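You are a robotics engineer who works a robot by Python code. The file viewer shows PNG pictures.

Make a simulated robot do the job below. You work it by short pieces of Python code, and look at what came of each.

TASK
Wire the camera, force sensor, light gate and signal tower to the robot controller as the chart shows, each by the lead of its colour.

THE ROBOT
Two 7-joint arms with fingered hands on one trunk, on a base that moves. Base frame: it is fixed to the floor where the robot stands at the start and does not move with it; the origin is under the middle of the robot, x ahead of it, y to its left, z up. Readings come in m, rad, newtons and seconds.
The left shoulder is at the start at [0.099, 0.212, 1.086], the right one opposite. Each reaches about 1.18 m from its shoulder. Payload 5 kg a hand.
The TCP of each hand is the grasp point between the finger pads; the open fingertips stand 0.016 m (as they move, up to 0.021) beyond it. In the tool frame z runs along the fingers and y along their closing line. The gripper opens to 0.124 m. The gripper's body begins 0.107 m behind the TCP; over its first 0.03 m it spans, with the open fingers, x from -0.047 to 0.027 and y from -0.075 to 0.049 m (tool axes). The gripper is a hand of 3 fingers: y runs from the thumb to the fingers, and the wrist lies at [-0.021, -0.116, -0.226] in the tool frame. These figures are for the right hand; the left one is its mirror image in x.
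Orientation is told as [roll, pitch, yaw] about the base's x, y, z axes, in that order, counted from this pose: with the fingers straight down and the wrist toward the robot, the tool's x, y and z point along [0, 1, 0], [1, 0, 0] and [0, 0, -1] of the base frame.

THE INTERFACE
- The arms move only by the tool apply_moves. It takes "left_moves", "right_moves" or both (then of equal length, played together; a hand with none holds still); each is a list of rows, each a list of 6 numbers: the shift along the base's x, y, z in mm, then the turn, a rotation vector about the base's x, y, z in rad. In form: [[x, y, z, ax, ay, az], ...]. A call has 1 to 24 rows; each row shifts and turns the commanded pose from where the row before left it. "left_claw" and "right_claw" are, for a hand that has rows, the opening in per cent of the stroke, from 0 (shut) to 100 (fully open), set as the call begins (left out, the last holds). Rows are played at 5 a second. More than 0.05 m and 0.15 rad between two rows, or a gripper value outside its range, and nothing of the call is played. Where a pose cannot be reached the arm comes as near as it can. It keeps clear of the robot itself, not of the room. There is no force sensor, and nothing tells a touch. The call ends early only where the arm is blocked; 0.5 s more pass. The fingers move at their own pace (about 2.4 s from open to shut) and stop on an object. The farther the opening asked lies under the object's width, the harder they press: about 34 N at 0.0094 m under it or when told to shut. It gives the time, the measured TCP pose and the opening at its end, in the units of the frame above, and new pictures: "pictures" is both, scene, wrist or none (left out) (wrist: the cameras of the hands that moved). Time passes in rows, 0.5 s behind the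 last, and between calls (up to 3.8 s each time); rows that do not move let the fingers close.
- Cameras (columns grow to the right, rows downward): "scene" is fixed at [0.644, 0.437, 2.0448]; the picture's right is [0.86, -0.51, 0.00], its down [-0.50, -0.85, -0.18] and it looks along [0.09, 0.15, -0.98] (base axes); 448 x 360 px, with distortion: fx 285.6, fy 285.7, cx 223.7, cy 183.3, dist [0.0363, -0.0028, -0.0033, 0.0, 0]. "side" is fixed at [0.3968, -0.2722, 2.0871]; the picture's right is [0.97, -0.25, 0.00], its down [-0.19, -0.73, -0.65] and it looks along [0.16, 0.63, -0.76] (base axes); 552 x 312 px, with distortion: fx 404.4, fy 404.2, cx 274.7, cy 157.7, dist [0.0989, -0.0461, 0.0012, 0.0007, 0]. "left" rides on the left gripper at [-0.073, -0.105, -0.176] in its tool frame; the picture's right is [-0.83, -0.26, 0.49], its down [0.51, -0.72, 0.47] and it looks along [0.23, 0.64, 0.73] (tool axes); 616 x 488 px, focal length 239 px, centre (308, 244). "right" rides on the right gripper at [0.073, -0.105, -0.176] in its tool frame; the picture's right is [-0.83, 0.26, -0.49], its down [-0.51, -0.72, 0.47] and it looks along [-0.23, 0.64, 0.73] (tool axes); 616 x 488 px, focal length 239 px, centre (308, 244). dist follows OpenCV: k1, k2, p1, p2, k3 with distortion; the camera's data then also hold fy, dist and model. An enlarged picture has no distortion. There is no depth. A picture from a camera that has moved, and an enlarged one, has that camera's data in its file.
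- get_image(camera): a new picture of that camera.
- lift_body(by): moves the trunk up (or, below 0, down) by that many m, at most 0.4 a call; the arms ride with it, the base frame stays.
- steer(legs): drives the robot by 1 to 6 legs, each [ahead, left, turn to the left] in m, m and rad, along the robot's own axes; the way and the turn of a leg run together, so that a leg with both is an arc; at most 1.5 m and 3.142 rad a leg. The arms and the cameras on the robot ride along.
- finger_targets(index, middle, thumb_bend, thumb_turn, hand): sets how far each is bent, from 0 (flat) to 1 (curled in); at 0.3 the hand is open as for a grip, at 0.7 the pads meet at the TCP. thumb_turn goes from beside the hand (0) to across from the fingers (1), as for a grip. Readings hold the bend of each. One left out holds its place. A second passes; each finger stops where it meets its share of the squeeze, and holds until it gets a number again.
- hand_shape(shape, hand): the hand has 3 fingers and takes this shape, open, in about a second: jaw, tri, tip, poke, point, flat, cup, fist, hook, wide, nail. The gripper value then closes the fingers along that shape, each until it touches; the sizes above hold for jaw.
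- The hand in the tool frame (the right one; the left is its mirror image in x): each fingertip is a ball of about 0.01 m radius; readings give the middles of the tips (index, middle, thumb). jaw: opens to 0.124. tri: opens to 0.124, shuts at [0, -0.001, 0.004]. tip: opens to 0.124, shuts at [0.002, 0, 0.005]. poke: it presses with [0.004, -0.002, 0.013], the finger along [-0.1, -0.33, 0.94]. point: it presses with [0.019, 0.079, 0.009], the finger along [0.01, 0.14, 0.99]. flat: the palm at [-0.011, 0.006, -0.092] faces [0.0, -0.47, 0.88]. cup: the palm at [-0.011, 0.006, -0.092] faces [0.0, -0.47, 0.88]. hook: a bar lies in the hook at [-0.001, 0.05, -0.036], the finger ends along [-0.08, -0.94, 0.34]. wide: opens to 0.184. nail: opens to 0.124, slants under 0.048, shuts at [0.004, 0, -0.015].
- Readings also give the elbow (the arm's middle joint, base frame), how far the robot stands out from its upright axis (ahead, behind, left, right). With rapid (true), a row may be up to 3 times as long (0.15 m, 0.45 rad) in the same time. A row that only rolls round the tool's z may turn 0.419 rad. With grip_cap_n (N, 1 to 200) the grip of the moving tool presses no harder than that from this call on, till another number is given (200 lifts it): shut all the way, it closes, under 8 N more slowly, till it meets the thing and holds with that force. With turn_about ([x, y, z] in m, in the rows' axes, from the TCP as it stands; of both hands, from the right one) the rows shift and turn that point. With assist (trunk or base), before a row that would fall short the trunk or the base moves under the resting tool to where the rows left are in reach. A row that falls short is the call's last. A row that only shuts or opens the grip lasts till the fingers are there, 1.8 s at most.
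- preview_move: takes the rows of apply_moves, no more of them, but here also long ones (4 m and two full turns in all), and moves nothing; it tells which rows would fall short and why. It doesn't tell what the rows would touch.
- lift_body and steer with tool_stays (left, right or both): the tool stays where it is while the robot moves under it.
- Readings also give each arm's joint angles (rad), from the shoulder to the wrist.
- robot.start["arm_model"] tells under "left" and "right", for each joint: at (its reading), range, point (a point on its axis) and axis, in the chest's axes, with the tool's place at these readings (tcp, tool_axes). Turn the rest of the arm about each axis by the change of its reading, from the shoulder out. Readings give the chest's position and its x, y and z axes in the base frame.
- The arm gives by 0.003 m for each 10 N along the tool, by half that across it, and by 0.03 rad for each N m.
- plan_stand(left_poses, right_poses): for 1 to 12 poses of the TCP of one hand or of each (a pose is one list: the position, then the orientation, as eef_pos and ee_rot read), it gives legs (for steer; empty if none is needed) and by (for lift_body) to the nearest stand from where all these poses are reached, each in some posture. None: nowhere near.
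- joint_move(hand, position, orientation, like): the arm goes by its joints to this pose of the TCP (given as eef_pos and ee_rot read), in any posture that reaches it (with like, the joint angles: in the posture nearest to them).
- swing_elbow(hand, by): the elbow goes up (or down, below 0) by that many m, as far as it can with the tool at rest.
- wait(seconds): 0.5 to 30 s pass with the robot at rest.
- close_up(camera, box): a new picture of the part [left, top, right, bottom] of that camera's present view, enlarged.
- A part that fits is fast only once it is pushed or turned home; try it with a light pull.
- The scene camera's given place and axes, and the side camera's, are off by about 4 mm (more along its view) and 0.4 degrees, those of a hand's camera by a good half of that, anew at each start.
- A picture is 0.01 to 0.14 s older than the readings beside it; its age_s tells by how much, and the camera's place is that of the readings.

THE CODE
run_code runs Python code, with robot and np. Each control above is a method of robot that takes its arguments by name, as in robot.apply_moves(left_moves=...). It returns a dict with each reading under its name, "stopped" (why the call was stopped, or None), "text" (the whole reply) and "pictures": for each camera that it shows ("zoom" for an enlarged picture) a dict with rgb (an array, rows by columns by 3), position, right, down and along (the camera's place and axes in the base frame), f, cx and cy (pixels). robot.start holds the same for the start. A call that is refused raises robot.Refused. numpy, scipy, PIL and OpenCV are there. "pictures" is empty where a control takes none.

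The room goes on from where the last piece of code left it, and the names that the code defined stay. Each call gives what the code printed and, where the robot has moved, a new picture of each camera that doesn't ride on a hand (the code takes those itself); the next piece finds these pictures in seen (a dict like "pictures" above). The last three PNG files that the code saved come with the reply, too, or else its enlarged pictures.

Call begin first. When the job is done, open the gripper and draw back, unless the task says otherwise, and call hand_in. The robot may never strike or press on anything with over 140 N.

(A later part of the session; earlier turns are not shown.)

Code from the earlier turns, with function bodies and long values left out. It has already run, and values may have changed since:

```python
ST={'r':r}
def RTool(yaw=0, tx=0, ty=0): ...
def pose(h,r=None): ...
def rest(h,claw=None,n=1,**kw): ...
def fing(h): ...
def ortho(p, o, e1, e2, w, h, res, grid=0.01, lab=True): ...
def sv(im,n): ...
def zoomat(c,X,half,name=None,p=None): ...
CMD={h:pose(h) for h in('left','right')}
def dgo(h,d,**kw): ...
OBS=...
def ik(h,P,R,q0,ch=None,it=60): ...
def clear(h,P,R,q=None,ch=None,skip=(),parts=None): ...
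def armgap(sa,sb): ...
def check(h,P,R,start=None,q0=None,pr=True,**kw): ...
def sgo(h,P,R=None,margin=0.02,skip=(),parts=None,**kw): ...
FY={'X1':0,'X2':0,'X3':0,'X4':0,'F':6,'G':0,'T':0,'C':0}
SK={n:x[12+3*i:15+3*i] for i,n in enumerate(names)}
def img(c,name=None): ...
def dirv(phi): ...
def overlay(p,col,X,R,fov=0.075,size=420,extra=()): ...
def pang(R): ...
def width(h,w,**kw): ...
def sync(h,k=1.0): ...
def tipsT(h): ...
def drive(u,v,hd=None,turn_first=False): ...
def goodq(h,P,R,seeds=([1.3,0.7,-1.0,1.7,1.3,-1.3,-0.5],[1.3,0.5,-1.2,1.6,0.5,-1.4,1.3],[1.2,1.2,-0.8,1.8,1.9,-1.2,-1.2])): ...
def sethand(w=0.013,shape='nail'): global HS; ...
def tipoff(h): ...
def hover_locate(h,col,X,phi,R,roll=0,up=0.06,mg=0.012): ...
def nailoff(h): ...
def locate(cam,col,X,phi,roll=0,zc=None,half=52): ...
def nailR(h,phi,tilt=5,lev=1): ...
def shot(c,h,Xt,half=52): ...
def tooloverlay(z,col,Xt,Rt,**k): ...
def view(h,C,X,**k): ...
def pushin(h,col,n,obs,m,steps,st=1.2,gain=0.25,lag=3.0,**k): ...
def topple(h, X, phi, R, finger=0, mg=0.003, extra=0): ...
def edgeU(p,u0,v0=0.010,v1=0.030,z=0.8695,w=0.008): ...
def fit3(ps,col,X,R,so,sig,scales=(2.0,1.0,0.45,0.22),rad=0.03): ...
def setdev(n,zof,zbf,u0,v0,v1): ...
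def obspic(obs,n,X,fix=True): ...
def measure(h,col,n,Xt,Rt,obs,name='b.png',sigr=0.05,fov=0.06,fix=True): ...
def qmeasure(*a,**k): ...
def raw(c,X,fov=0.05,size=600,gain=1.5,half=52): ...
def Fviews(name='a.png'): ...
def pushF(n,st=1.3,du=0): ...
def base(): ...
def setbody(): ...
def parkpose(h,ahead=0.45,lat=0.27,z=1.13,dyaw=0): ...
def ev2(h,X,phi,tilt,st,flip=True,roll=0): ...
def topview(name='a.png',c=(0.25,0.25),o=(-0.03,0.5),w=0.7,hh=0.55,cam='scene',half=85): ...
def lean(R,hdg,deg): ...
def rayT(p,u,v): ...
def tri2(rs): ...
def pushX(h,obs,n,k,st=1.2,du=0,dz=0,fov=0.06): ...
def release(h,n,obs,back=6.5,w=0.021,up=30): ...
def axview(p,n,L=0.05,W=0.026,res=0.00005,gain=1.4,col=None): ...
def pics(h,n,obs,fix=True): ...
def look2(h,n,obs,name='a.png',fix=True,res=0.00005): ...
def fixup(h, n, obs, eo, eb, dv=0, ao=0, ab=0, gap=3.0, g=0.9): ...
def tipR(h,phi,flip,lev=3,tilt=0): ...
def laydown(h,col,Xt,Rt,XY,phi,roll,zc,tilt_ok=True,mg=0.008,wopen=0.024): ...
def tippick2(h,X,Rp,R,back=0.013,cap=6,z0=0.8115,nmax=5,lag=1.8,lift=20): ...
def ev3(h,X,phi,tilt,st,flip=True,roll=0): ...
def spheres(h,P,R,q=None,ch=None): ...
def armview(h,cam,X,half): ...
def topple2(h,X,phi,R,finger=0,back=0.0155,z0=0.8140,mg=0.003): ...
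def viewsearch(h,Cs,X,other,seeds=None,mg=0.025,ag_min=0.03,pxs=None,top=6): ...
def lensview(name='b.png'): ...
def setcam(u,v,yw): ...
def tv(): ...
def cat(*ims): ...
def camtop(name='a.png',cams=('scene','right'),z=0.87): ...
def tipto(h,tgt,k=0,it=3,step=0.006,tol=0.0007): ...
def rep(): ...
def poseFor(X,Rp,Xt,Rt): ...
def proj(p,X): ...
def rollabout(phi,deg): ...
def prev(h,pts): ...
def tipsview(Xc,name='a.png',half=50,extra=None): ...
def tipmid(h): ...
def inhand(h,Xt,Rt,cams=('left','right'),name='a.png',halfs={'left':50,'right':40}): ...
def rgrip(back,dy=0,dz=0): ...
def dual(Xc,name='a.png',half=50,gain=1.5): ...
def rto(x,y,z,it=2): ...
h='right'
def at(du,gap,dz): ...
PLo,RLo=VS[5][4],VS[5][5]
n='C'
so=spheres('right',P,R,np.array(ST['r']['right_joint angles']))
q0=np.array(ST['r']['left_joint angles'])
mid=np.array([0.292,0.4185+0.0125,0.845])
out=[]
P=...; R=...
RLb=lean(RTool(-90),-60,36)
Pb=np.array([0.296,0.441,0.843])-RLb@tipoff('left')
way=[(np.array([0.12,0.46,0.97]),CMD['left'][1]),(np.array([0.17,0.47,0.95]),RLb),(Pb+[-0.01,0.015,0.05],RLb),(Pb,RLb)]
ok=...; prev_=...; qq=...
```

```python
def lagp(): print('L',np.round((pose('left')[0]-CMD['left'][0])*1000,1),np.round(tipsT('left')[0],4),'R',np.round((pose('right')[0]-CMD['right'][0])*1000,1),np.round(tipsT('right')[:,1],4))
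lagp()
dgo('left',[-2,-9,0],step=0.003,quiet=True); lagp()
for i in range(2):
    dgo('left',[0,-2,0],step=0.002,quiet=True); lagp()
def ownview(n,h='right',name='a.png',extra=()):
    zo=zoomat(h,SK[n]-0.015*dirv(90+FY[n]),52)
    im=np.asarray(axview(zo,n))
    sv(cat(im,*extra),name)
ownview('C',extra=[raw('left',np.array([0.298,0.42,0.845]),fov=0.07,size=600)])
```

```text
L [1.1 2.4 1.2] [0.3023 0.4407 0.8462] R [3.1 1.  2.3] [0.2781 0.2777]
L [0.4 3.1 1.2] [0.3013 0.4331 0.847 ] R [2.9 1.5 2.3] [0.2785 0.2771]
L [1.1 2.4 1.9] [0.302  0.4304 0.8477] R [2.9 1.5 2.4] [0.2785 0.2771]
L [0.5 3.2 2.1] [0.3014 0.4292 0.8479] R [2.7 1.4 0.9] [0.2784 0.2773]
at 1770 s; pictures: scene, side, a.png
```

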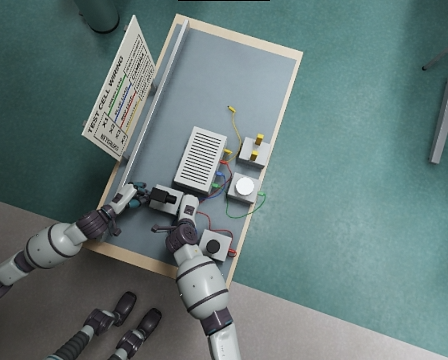

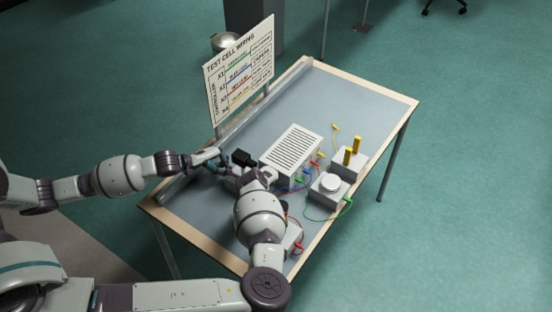

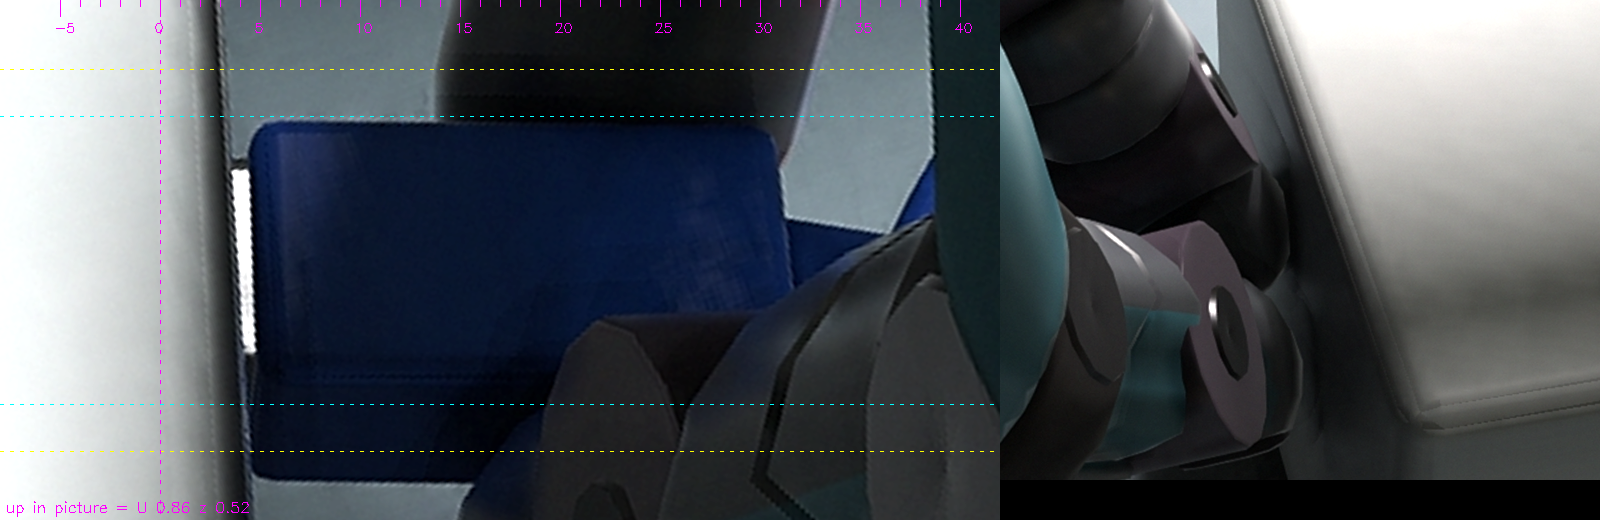

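```python
for i in range(3):
    dgo('left',[0,-1.7,0],step=0.002,quiet=True)
    dgo('right',[0,1.5,0],step=0.002,quiet=True); lagp()
ownview('C',extra=[raw('left',np.array([0.298,0.42,0.845]),fov=0.07,size=600)])
```

```text
L [0.3 4.7 2.1] [0.3012 0.429  0.8479] R [2.6 0.1 1. ] [0.2786 0.2776]
L [0.2 5.7 2. ] [0.301  0.4273 0.8463] R [ 4.1 -0.1  2.9] [0.2798 0.2777]
L [0.7 7.4 2. ] [0.3008 0.428  0.8477] R [ 3.8 -1.2  2.6] [0.2802 0.2781]
at 1775 s; pictures: scene, side, a.png
```

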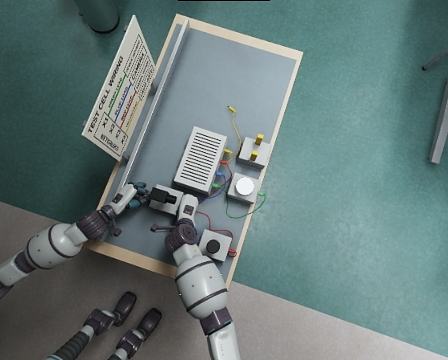

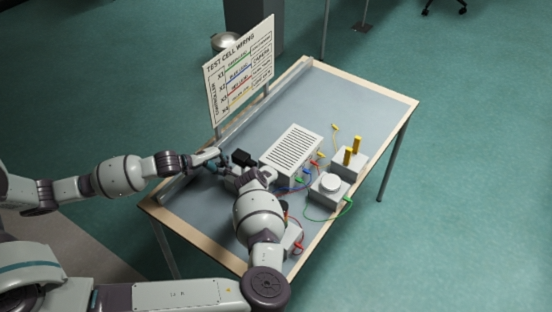

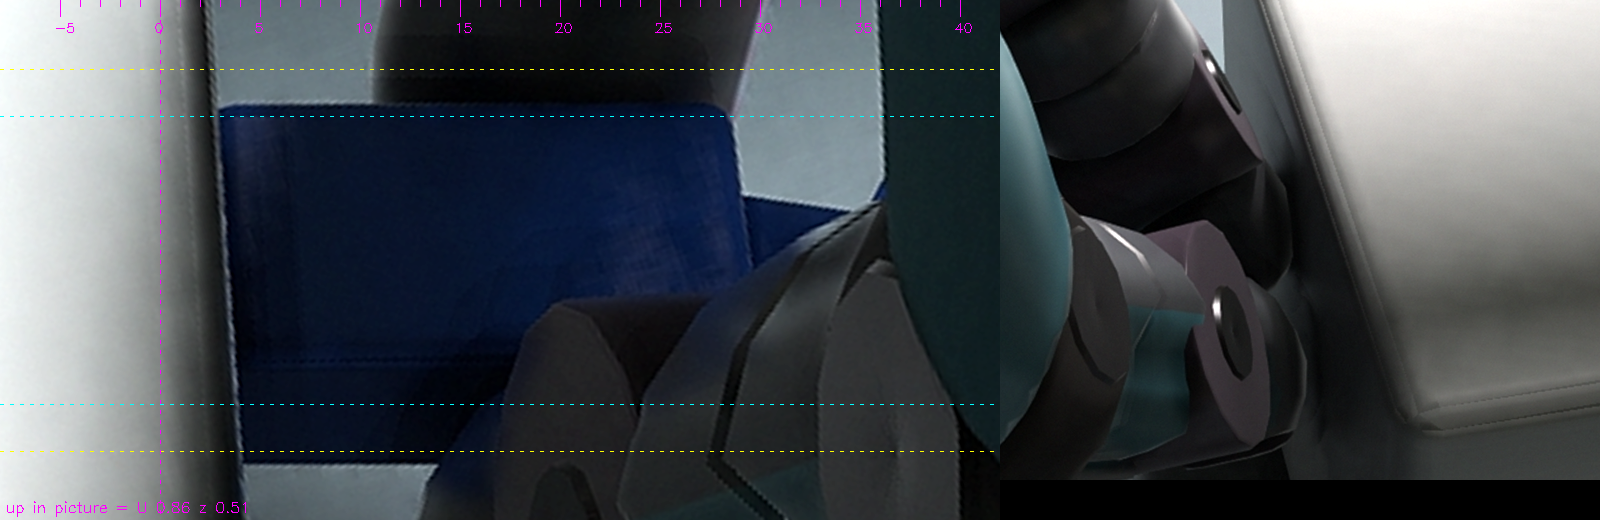

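```python
for i in range(3):
    dgo('right',[0,1.4,-0.1],step=0.002,quiet=True); lagp()
ownview('C',extra=[raw('left',np.array([0.298,0.42,0.845]),fov=0.07,size=600)])
```

```text
L [0.7 7.4 2. ] [0.3008 0.428  0.8477] R [ 3.1 -0.6  2. ] [0.2822 0.2801]
L [0.7 7.4 2. ] [0.3008 0.428  0.8477] R [ 3.2 -1.6  1.6] [0.2826 0.2805]
L [0.6 7.3 2. ] [0.3008 0.4279 0.8477] R [ 3.7 -3.6  2. ] [0.2819 0.2799]
at 1778 s; pictures: scene, side, a.png
```

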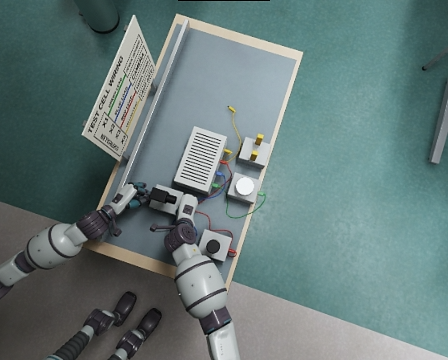

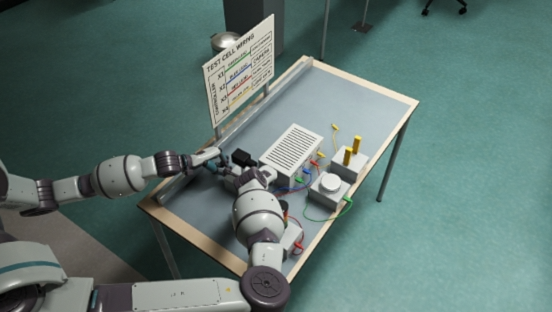

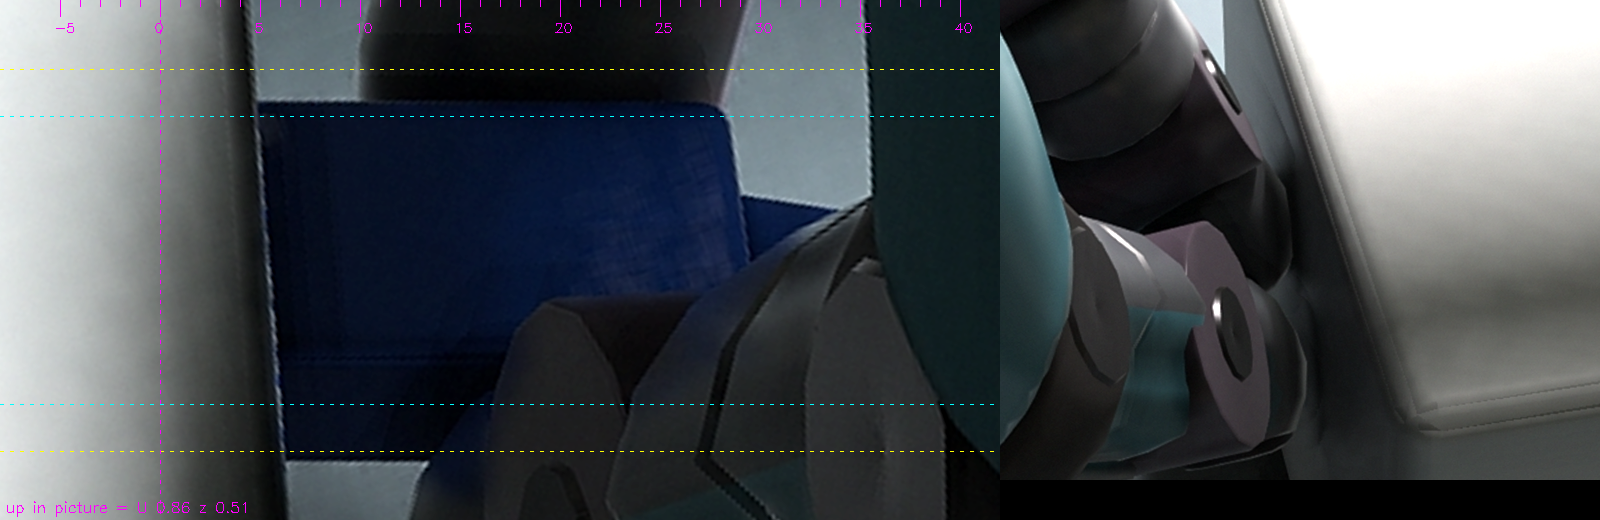

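```python
for i in range(2):
    dgo('right',[0,1.3,0],step=0.002,quiet=True); lagp()
ownview('C',extra=[raw('scene',np.array([0.298,0.285,0.845]),fov=0.09,size=600,half=12)])
```

```text
L [0.7 7.4 2. ] [0.3008 0.428  0.8477] R [ 2.4 -2.9  1.7] [0.284  0.2819]
L [0.7 7.4 2. ] [0.3008 0.428  0.8477] R [ 2.9 -4.1  2.2] [0.2841 0.282 ]
at 1782 s; pictures: scene, side, a.png
```

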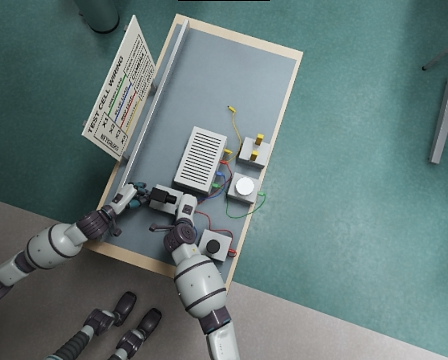

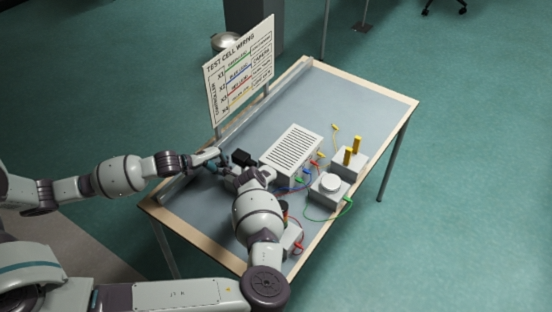

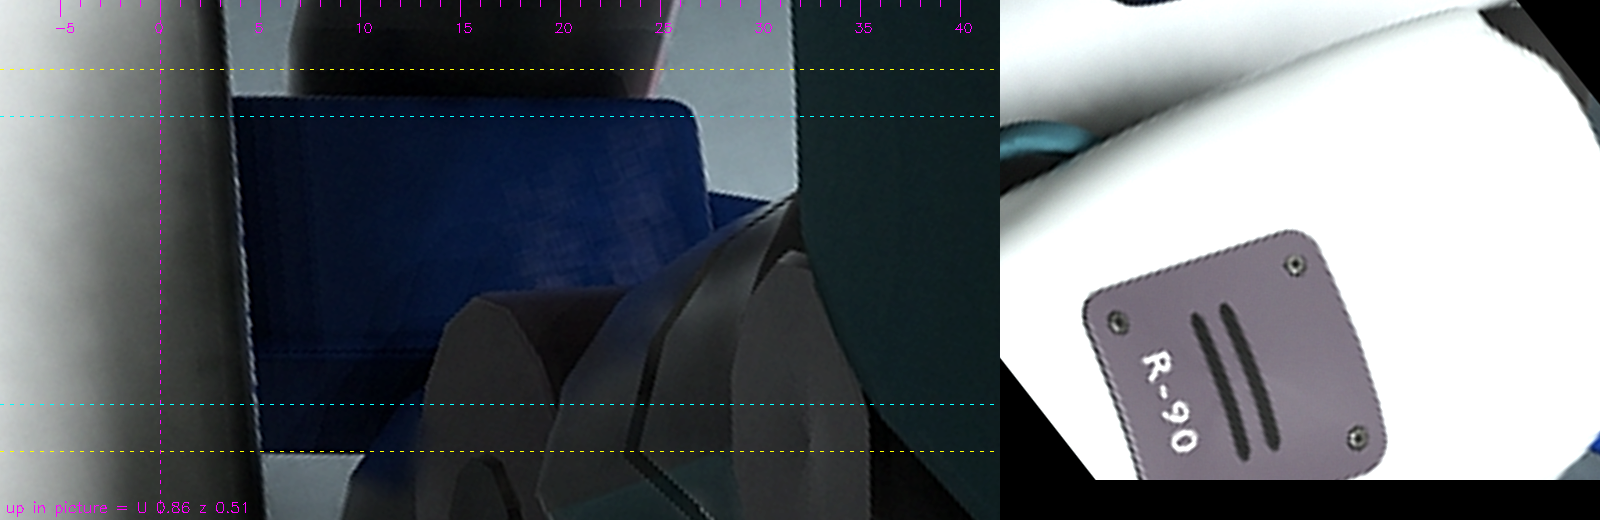

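```python
for i in range(2):
    dgo('left',[0,2.6,0],step=0.002,quiet=True); dgo('right',[0,-2.4,0],step=0.002,quiet=True); lagp()
dgo('left',[0,12,0],step=0.004,quiet=True)
way=[(Pb+[-0.01,0.015,0.05],RLb),(np.array([0.17,0.47,0.95]),RLb),(np.array([0.12,0.46,0.97]),RLo),(PLo+[0,0.012,0],RLo)]
for w_ in way: sgo('left',w_[0],w_[1],margin=0.006,step=0.015,quiet=True)
zb=zoomat('left',SK['C']+[0,-0.012,0],30)
ownview('C',name='b.png')
sv(np.asarray(axview(zb,'C')),'a.png'); lagp()
```

```text
L [1.  4.6 1.2] [0.3022 0.4279 0.8461] R [ 3.1 -1.6  2.1] [0.2842 0.283 ]
L [-0.4  1.6  1.7] [0.3008 0.4275 0.8466] R [ 3.  -0.   1.5] [0.2834 0.2821]
L [0.4 3.6 0.1] [0.1356 0.415  0.9572] R [3.  0.3 1.7] [0.2834 0.2819]
at 1796 s; pictures: scene, side, b.png, a.png
```

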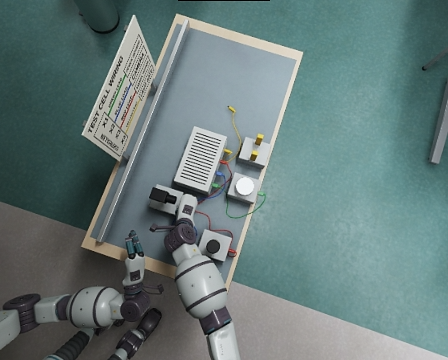

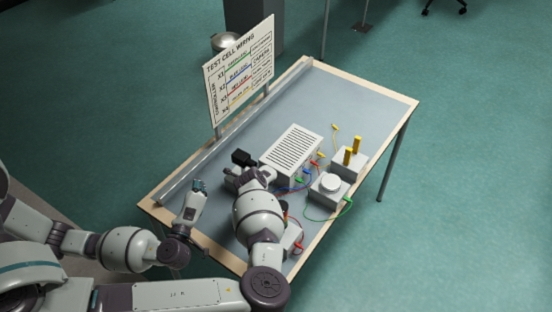

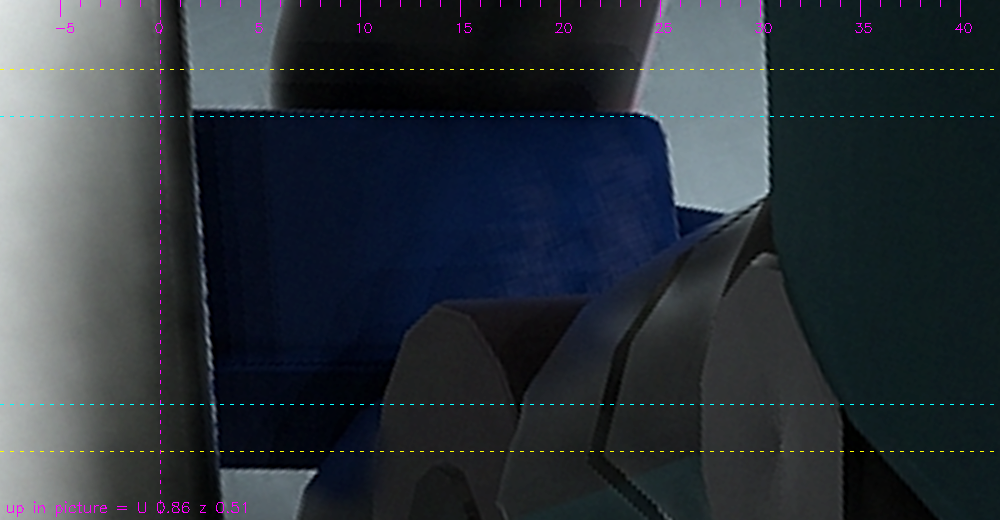

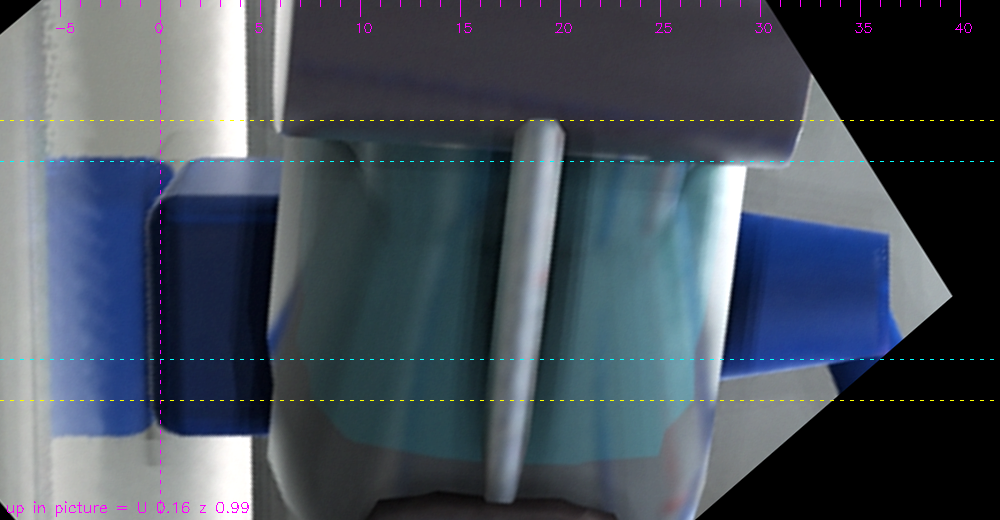

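```python
dgo('right',[0,-3.2,0],step=0.002,quiet=True); lagp()
a=np.asarray(axview(zoomat('left',SK['C']+[0,-0.012,0],34),'C'))
dgo('right',[0,1.8,0],step=0.002,quiet=True); lagp()
width('right',0.025); fing('right')
dgo('right',[0,-4,10],step=0.004,quiet=True)
dgo('right',[0,-6,22],step=0.008,quiet=True)
b=np.asarray(axview(zoomat('left',SK['C']+[0,-0.012,0],34),'C'))
sv(np.vstack([a,b]),'a.png')
OBS['pC']=('box',[0.2996,0.2825,0.845],[0.0077,0.018,0.006],1.0)
sethand(0.025,'tip')
print(clear('right',*pose('right'),np.array(ST['r']['right_joint angles'])))
sv(cat(img('left')['rgb'],img('right')['rgb']),'b.png')
```

```text
L [0.5 4.2 0. ] [0.1356 0.4156 0.9571] R [3.  3.2 2. ] [0.2832 0.2823]
L [ 1.1  4.1 -0.3] [0.1363 0.4155 0.9568] R [2.7 2.6 2.7] [0.2844 0.2835]
tip 0.0261 [0.61, 0.94, 0.62, 1.0] [[0.0017, 0.0221, 0.0046], [-0.0118, -0.0041, -0.0593], [0.0008, -0.0235, 0.004]]
(0.0169, 'cam', 'tips')
at 1804 s; pictures: scene, side, a.png, b.png
```

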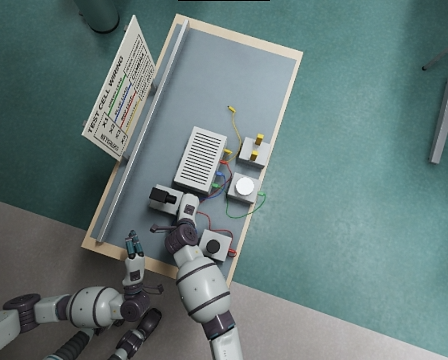

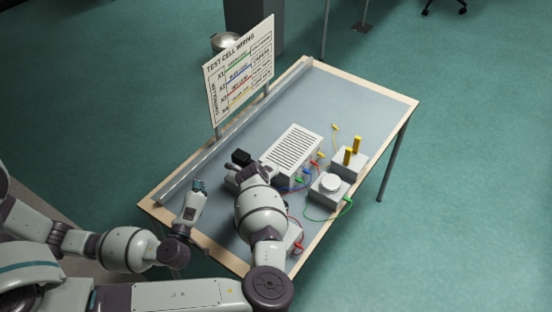

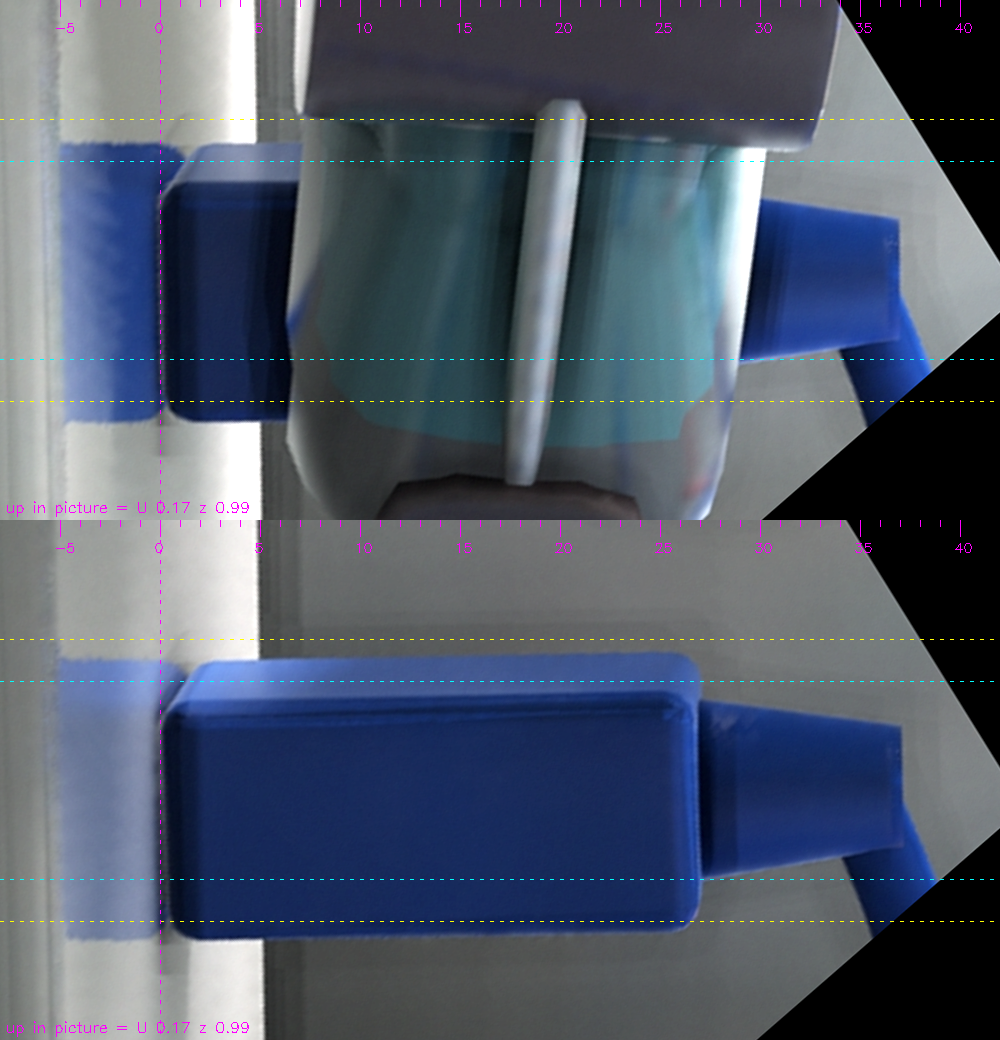

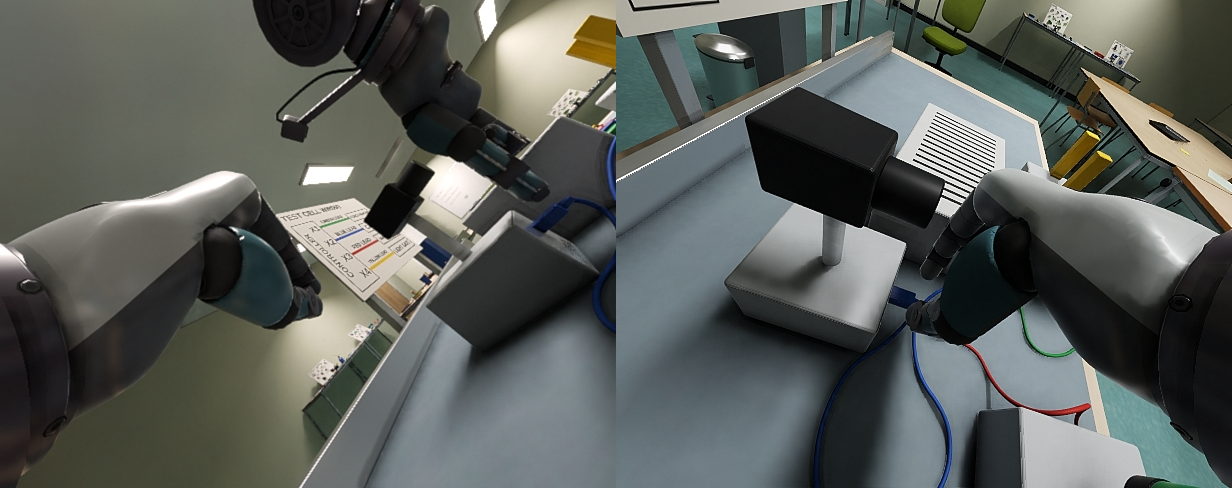

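```python
h='right'
sgo(h,CMD[h][0]+[0,-0.022,0.03],CMD[h][1],margin=0.008,step=0.008,quiet=True)
sgo(h,CMD[h][0]+[-0.02,-0.02,0.14],CMD[h][1],margin=0.008,step=0.02,quiet=True)
sgo('left',CMD['left'][0]+[-0.02,0.08,0.1],CMD['left'][1],margin=0.01,quiet=True)
Pr,Rr=parkpose('right',0.6,0.24,1.17); Pl,Rl=parkpose('left',0.62,0.26,1.17)
print(check('right',Pr,Rr)); print(check('left',Pl,Rl))
sgo('right',CMD['right'][0]+[0,0,0.1],CMD['right'][1],quiet=True)
sgo('right',Pr,Rr,quiet=True)
sgo('left',Pl,Rl)
print(ST['r']['stands out'],ST['r']['left_elbow'])
topview('a.png')
```

```text
check right (0.0725, 'col', 'tips') ikerr 0.0000 arms (0.186, 'cam', 'idx4') q [ 1.92  1.18 -1.52  2.27  1.09 -1.35  1.14]
((0.0725, 'col', 'tips'), np.float64(4.986912769331389e-06), array([ 1.9158,  1.1772, -1.5247,  2.2662,  1.0901, -1.3501,  1.1374]), (0.186, 'cam', 'idx4'))
check left (0.103, 'chart', 'mid') ikerr 0.0426 arms (0.17, 'idx4', 'cam') q [ 1.02 -0.39  0.44  2.22 -0.5  -2.   -0.69]
((0.103, 'chart', 'mid'), np.float64(0.042628090260349506), array([ 1.0249, -0.3914,  0.4359,  2.2178, -0.4983, -1.9971, -0.6899]), (0.17, 'idx4', 'cam'))
left at [0.2073 0.5799 1.1716] err mm [-0.5  2.5  1.6] rot deg [-0.08 -0.1  -0.11] w 0.0002 q [ 0.93  0.58 -0.19  2.21  0.65 -2.01  0.53]
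[0.673, 0.26, 0.56, 0.715] [-0.0634, 0.8388, 1.0434]
at 1819 s; pictures: scene, side, a.png
```

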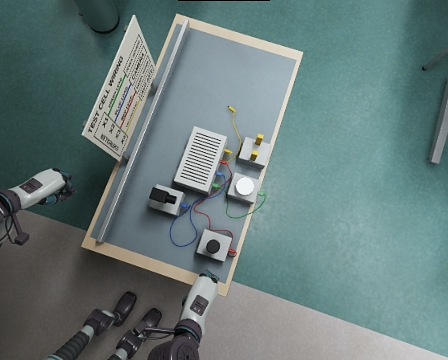

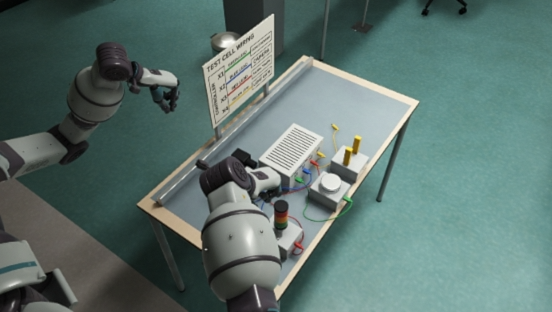

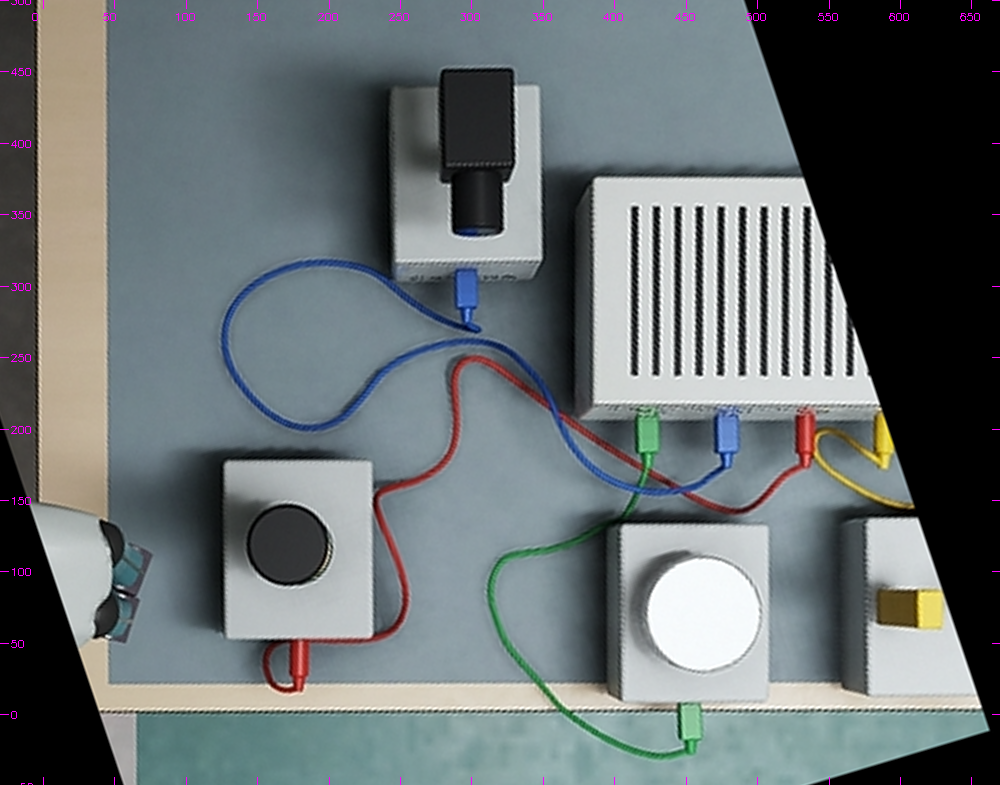

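```python
sethand(0.0128,'nail')
for st in [(1.05,-0.43,138),(1.0,-0.45,130),(1.1,-0.38,145)]:
    print(st)
    print('  pick ',ev3('left',np.array([0.785,0.253,0.806]),72,9,st))
    print('  mid  ',ev3('left',np.array([0.73,0.05,0.88]),85,9,st))
    print('  G    ',ev3('left',SK['G']-np.array([0,0.005,0]),90,9,st))
r=robot.swing_elbow(hand='right',by=-0.15); ST['r']=r; sync('right'); print(r['stands out'],r['right_elbow'],r['right_joint angles'])
drive(-0.52,0.05,8)
drive(-0.45,-0.45,50)
print(base())
```

```text
(1.05, -0.43, 138)
  pick  [e0 m0.21 c85 post2 q1 1.1 q3 -1.3] [e0 m0.23 c73 post2 q1 1.3 q3 -1.6] [e0 m0.21 c83 post2 q1 1.5 q3 -1.8]
  mid   [e0 m0.02 c156 post2 q1 0.9 q3 -1.2] [e0 m0.10 c150 post2 q1 1.3 q3 -1.6] [e0 m0.23 c156 post2 q1 1.5 q3 -1.8]
  G     [e0 m0.15 c101 post2 q1 0.9 q3 -1.2] [e0 m0.23 c101 post2 q1 1.3 q3 -1.6] [e0 m0.35 c101 post2 q1 1.5 q3 -1.9]
(1.0, -0.45, 130)
  pick  [e0 m0.25 c67 post2 q1 1.1 q3 -1.3] [e0 m0.28 c58 post2 q1 1.3 q3 -1.6] [e0 m0.25 c72 post2 q1 1.5 q3 -1.8]
  mid   [e0 m0.01 c136 post2 q1 1.3 q3 -1.5] [e0 m0.02 c136 post2 q1 1.3 q3 -1.6] [e0 m0.15 c143 post2 q1 1.5 q3 -1.8]
  G     [e0 m0.05 c101 post2 q1 0.9 q3 -1.2] [e0 m0.14 c101 post2 q1 1.2 q3 -1.6] [e0 m0.26 c101 post2 q1 1.5 q3 -1.8]
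(1.1, -0.38, 145)
  pick  [e0 m0.25 c94 post2 q1 1.0 q3 -1.4] [e0 m0.27 c80 post2 q1 1.3 q3 -1.6] [e0 m0.23 c88 post2 q1 1.5 q3 -1.9]
  mid   [e0 m0.08 c166 post2 q1 1.0 q3 -1.3] [e0 m0.16 c161 post2 q1 1.3 q3 -1.6] [e0 m0.28 c166 post2 q1 1.5 q3 -1.8]
  G     [e0 m0.23 c101 post2 q1 1.0 q3 -1.2] [e0 m0.31 c101 post2 q1 1.3 q3 -1.6] [e0 m0.43 c101 post2 q1 1.5 q3 -1.9]
[0.673, 0.26, 0.56, 0.7] [0.3953, -0.1391, 1.2239] [1.292, 1.03, -0.785, 2.264, 0.97, -1.644, 0.984]
drive [-0.5237  0.0504  0.    ] 8.331566831504338
drive [-0.4468 -0.4515  0.    ] 50.21478165556752
(array([-0.4468, -0.4515,  0.    ]), np.float64(50.21478165556752))
at 1838 s; pictures: scene, side
```

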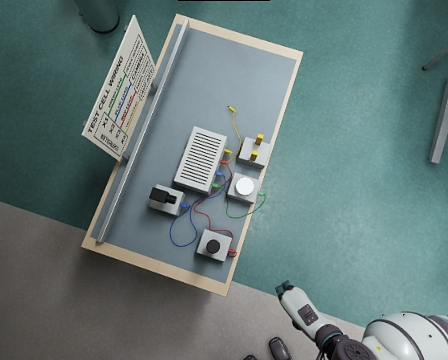

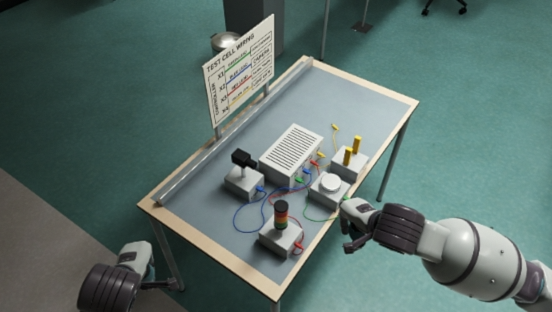

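```python
import re
def mm(s): return max([float(x) for x in re.findall(r'e0 m(-?[\d.]+)',s)] or [-1])
rows=[]
for u,v in [(1.05,-0.43),(1.15,-0.43),(1.25,-0.42),(1.35,-0.40),(1.42,-0.33)]:
    for hd in [135,150,165,180]:
        st=(u,v,hd)
        a=ev3('left',np.array([0.785,0.253,0.806]),72,9,st); b=ev3('left',np.array([0.72,0.03,0.88]),88,9,st); c_=ev3('left',SK['G']-np.array([0,0.005,0]),90,9,st)
        rows.append((min(mm(a),mm(b),mm(c_)),st,mm(a),mm(b),mm(c_),c_))
for r_ in sorted(rows,key=lambda r:-r[0])[:8]: print(r_)
```

```text
(0.69, (1.42, -0.33, 135), 0.76, 0.69, 0.82, '[e0 m0.70 c101 post2 q1 1.0 q3 -1.0] [e0 m0.82 c101 post2 q1 1.4 q3 -1.5] [e0 m0.68 c101 post2 q1 1.6 q3 -1.9]')
(0.59, (1.35, -0.4, 135), 0.59, 0.64, 0.7, '[e0 m0.59 c101 post2 q1 1.1 q3 -1.0] [e0 m0.70 c101 post2 q1 1.4 q3 -1.5] [e0 m0.70 c101 post2 q1 1.6 q3 -1.9]')
(0.48, (1.25, -0.42, 135), 0.5, 0.48, 0.66, '[e0 m0.43 c101 post2 q1 1.0 q3 -1.0] [e0 m0.54 c101 post2 q1 1.3 q3 -1.5] [e0 m0.66 c101 post2 q1 1.6 q3 -1.9]')
(0.43, (1.42, -0.33, 150), 0.43, 0.71, 0.85, '[e0 m0.74 c101 post2 q1 1.2 q3 -1.1] [e0 m0.85 c101 post2 q1 1.4 q3 -1.5] [e0 m0.71 c101 post2 q1 1.6 q3 -1.9]')
(0.33, (1.15, -0.43, 135), 0.4, 0.33, 0.5, '[e0 m0.28 c101 post2 q1 1.0 q3 -1.1] [e0 m0.38 c101 post2 q1 1.3 q3 -1.5] [e0 m0.50 c101 post2 q1 1.6 q3 -1.9]')
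(0.24, (1.35, -0.4, 150), 0.24, 0.68, 0.74, '[e0 m0.64 c101 post2 q1 1.2 q3 -1.1] [e0 m0.74 c101 post2 q1 1.4 q3 -1.5] [e0 m0.72 c101 post2 q1 1.6 q3 -1.8]')
(0.18, (1.05, -0.43, 135), 0.29, 0.18, 0.34, '[e0 m0.13 c101 post2 q1 0.9 q3 -1.2] [e0 m0.22 c101 post2 q1 1.3 q3 -1.6] [e0 m0.34 c101 post2 q1 1.5 q3 -1.9]')
(0.18, (1.25, -0.42, 150), 0.18, 0.53, 0.7, '[e0 m0.49 c101 post2 q1 1.1 q3 -1.2] [e0 m0.58 c101 post2 q1 1.4 q3 -1.5] [e0 m0.70 c101 post2 q1 1.6 q3 -1.8]')
at 1838 s; pictures: none, as the robot has not moved
```

```python
drive(0.3,-0.54,88)
drive(0.9,-0.52,110)
drive(1.25,-0.43,136)
print(base(),pose('left')[0],pose('right')[0])
topview('a.png',c=(0.7,0.12),o=(0.48,0.34),w=0.42,hh=0.42,half=55)
```

```text
drive [ 0.3019 -0.5403  0.    ] 87.05596788247946
drive [ 0.8775 -0.5169  0.    ] 109.80239234917313
drive [ 1.2587 -0.4256  0.    ] 135.98656358665178
(array([ 1.2587, -0.4256,  0.    ]), np.float64(135.98656358665178)) [ 0.6356 -0.179   1.1707] [0.9946 0.1637 1.1718]
at 1864 s; pictures: scene, side, a.png
```

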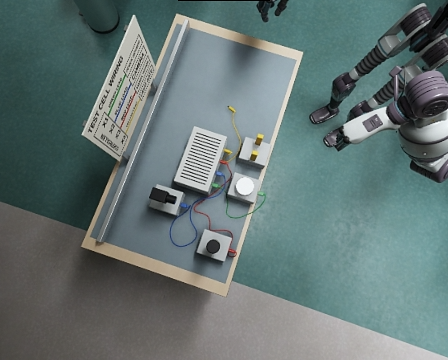

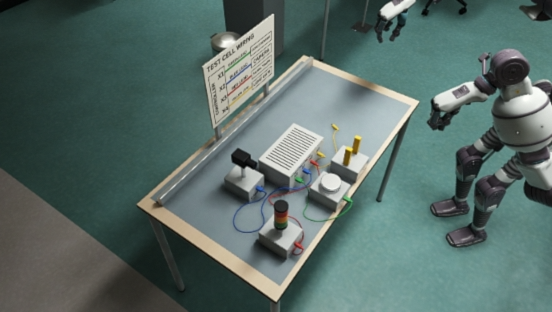

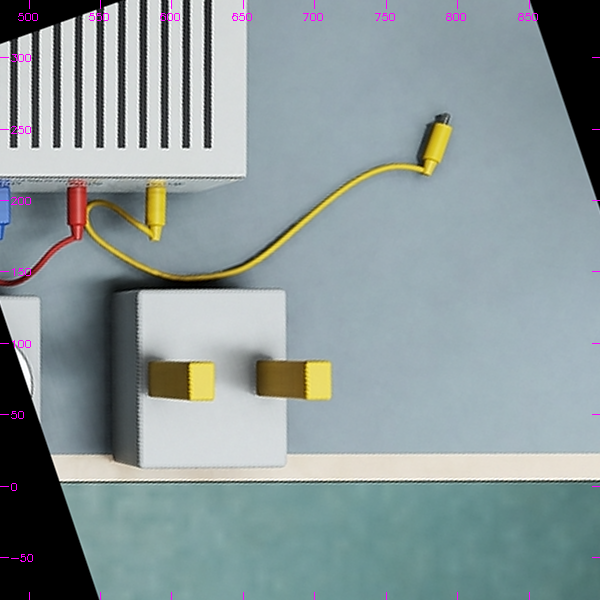

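```python
h='left'; col='yellow'; n='G'
ST['r']=robot.hand_shape(shape='nail',hand='left')
width(h,0.023); fing(h); sethand(0.023,'nail')
X=np.array([0.787,0.252,0.8064]); phi=72
R=nailR(h,phi,9)
Ph=np.array([0.76,0.12,1.12])
q,e=goodq(h,Ph,R); print(q,e); print(check(h,Ph,R))
sgo(h,Ph,R)
r=robot.swing_elbow(hand='left',by=0.15); ST['r']=r; sync('left'); print(r['left_joint angles'],r['stopped'])
```

```text
nail 0.0231 [0.72, 0.93, 0.5, 1.0] [[-0.0057, 0.0212, -0.0144], [0.0131, -0.0042, -0.0565], [-0.0019, -0.0224, -0.0173]]
[ 1.4443  0.346  -1.096   1.8025  0.5454 -1.8665  1.5629] 6.467691925829297e-05
check left (0.1815, 'post2', 'idx1') ikerr 0.0002 arms (0.063, 'cam', 'idx4') q [ 1.15  0.12 -0.71  1.8   0.12 -2.    1.17]
((0.1815, 'post2', 'idx1'), np.float64(0.00019584786033207348), array([ 1.1542,  0.1213, -0.7101,  1.8025,  0.1223, -1.9955,  1.1714]), (0.063, 'cam', 'idx4'))
left at [0.7594 0.1212 1.1202] err mm [-0.6  1.2  0.2] rot deg [ 0.17  0.16 -0.34] w 0.0233 q [ 1.31  0.26 -0.92  1.8   0.37 -1.94  1.4 ]
[1.662, 0.417, -1.365, 1.799, 0.749, -1.723, 1.747] None
at 1875 s; pictures: scene, side
```

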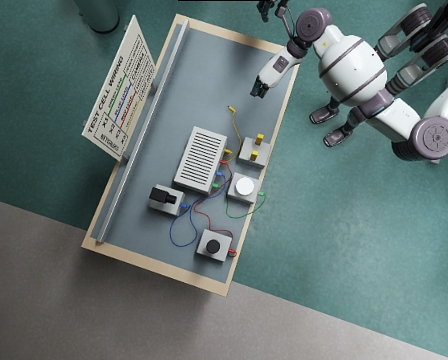

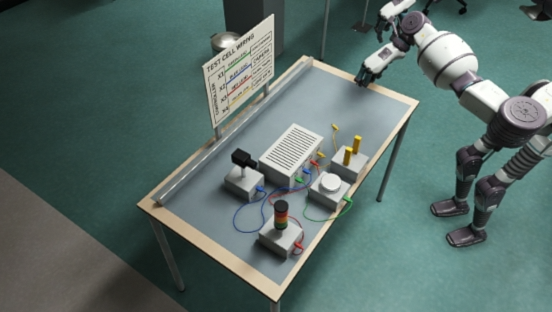

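```python
sgo('right',CMD['right'][0]+[0.1,0.03,-0.05],CMD['right'][1],quiet=True)
Pp=X-0.018*dirv(phi)-R@nailoff(h); qq,e=ik(h,Pp,R,np.array(ST['r']['left_joint angles']),it=100)[:2]
so=spheres(h,Pp,R,qq)+spheres(h,*pose(h),np.array(ST['r']['left_joint angles']))
Cs=[(u,v,z) for u in (1.15,1.22) for v in (0.12,0.2) for z in (0.92,)]
VS=viewsearch('right',Cs,np.array([0.7,0.17,0.85]),so,top=6,ag_min=0.06)
```

```text
1.01 [1.15 0.12 0.92] (330, 90) -60 [1.018 0.286 0.87 ] [ 0.78  1.15 -1.06  2.02 -0.1  -0.69  0.32] (0.0659, 'table', 'thumb1') (0.067, 'mid', 'cam')
0.99 [1.22 0.2  0.92] (450, 90) -80 [1.074 0.358 0.885] [ 0.85  1.23 -1.15  1.97 -0.11 -0.71 -0.18] (0.056, 'table', 'idx2') (0.12, 'mid', 'cam')
0.98 [1.15 0.2  0.92] (450, 90) -80 [1.004 0.356 0.88 ] [ 0.97  1.09 -1.21  1.89 -0.01 -0.77 -0.29] (0.0506, 'table', 'idx2') (0.06, 'mid', 'cam')
0.97 [1.15 0.12 0.92] (90, 90) -40 [1.051 0.312 0.892] [ 0.46  1.19 -0.83  1.97 -0.86 -0.7   1.71] (0.0586, 'table', 'thumb1') (0.104, 'idx2', 'cam')
0.97 [1.22 0.2  0.92] (450, 90) -100 [1.067 0.353 0.942] [ 0.88  1.23 -1.25  2.03 -0.54 -0.86 -0.08] (0.095, 'table', 'idx2') (0.11, 'mid', 'cam')
0.97 [1.15 0.12 0.92] (450, 90) -80 [1.033 0.3   0.885] [ 0.96  1.07 -1.27  2.04 -0.13 -1.09 -0.13] (0.054, 'table', 'idx2') (0.074, 'mid', 'cam')
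at 1877 s; pictures: scene, side
```

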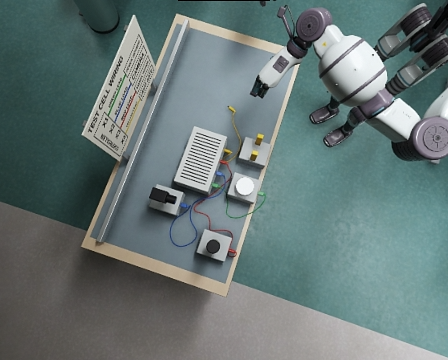

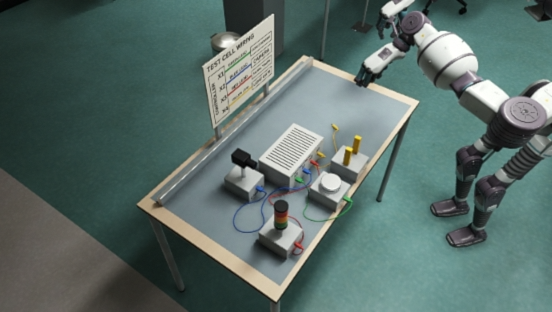

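```python
PRo,RRo=VS[3][4],VS[3][5]
print(check('right',PRo+[0.03,0,0.02],RRo))
sgo('right',PRo+[0.03,0,0.02],RRo,quiet=True)
res=hover_locate(h,col,X,phi,R,roll=0,up=0.06)
X,Rp=res[0],res[1]; phi=pang(Rp)[0]%360
sv(cat(overlay(res[2],col,X,Rp),img('right')['rgb']),'a.png')
```

```text
check right (0.0786, 'table', 'thumb1') ikerr 0.0001 arms (0.192, 'idx4', 'cam') q [ 0.47  1.29 -0.87  2.03 -0.88 -0.73  1.8 ]
((0.0786, 'table', 'thumb1'), np.float64(5.087620102268855e-05), array([ 0.4683,  1.2931, -0.869 ,  2.0263, -0.8788, -0.7295,  1.7977]), (0.192, 'idx4', 'cam'))
left at [0.7792 0.2168 0.8579] err mm [ 3.  -2.2  1.3] rot deg [-0.25 -0.19  0.18] w 0.0233 q [ 1.42  0.18 -1.54  1.36  0.49 -1.4   1.82]
yellow [0.7954 0.2451 0.8064] [70.5 -0.   0. ] (247, 0.82)
at 1883 s; pictures: scene, side, a.png
```

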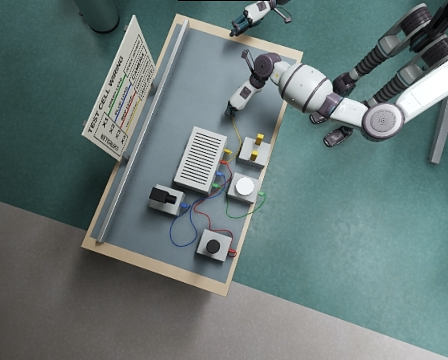

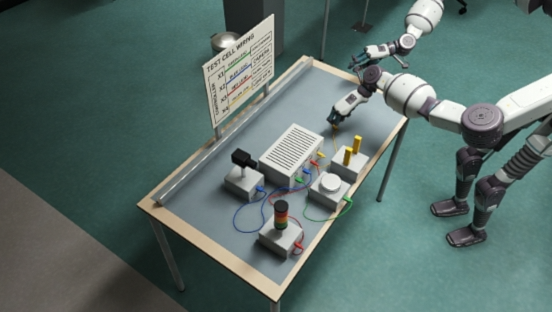

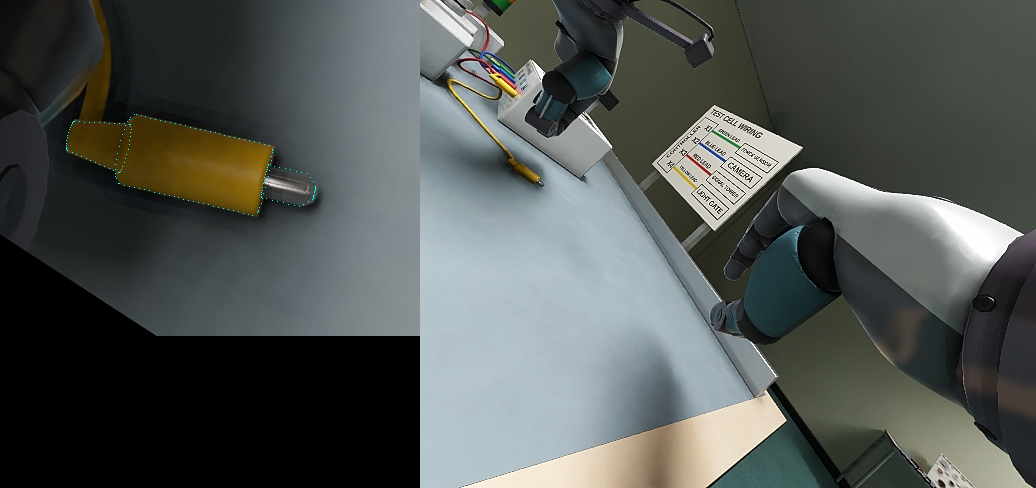

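```python
p=img('left')
a=np.asarray(ortho(p,np.array([0.55,0.36,0.90]),np.array([1.,0,0]),np.array([0,-1.,0]),0.14,0.18,0.00025))
b=np.asarray(ortho(p,np.array([0.55,0.16,0.87]),np.array([1.,0,0]),np.array([0,-1.,0]),0.14,0.18,0.00025))
z=zoomat('scene',np.array([0.62,0.15,0.87]),50)
c_=np.asarray(ortho(z,np.array([0.55,0.16,0.87]),np.array([1.,0,0]),np.array([0,-1.,0]),0.14,0.18,0.00025))
sv(cat(a,b,c_),'a.png'); sv(p['rgb'],'b.png')
r_=locate('right',col,X,phi,half=20)
```

```text
yellow [0.7936 0.2456 0.8064] [71.3 -0.   0. ] (193, 0.61)
at 1883 s; pictures: a.png, b.png
```

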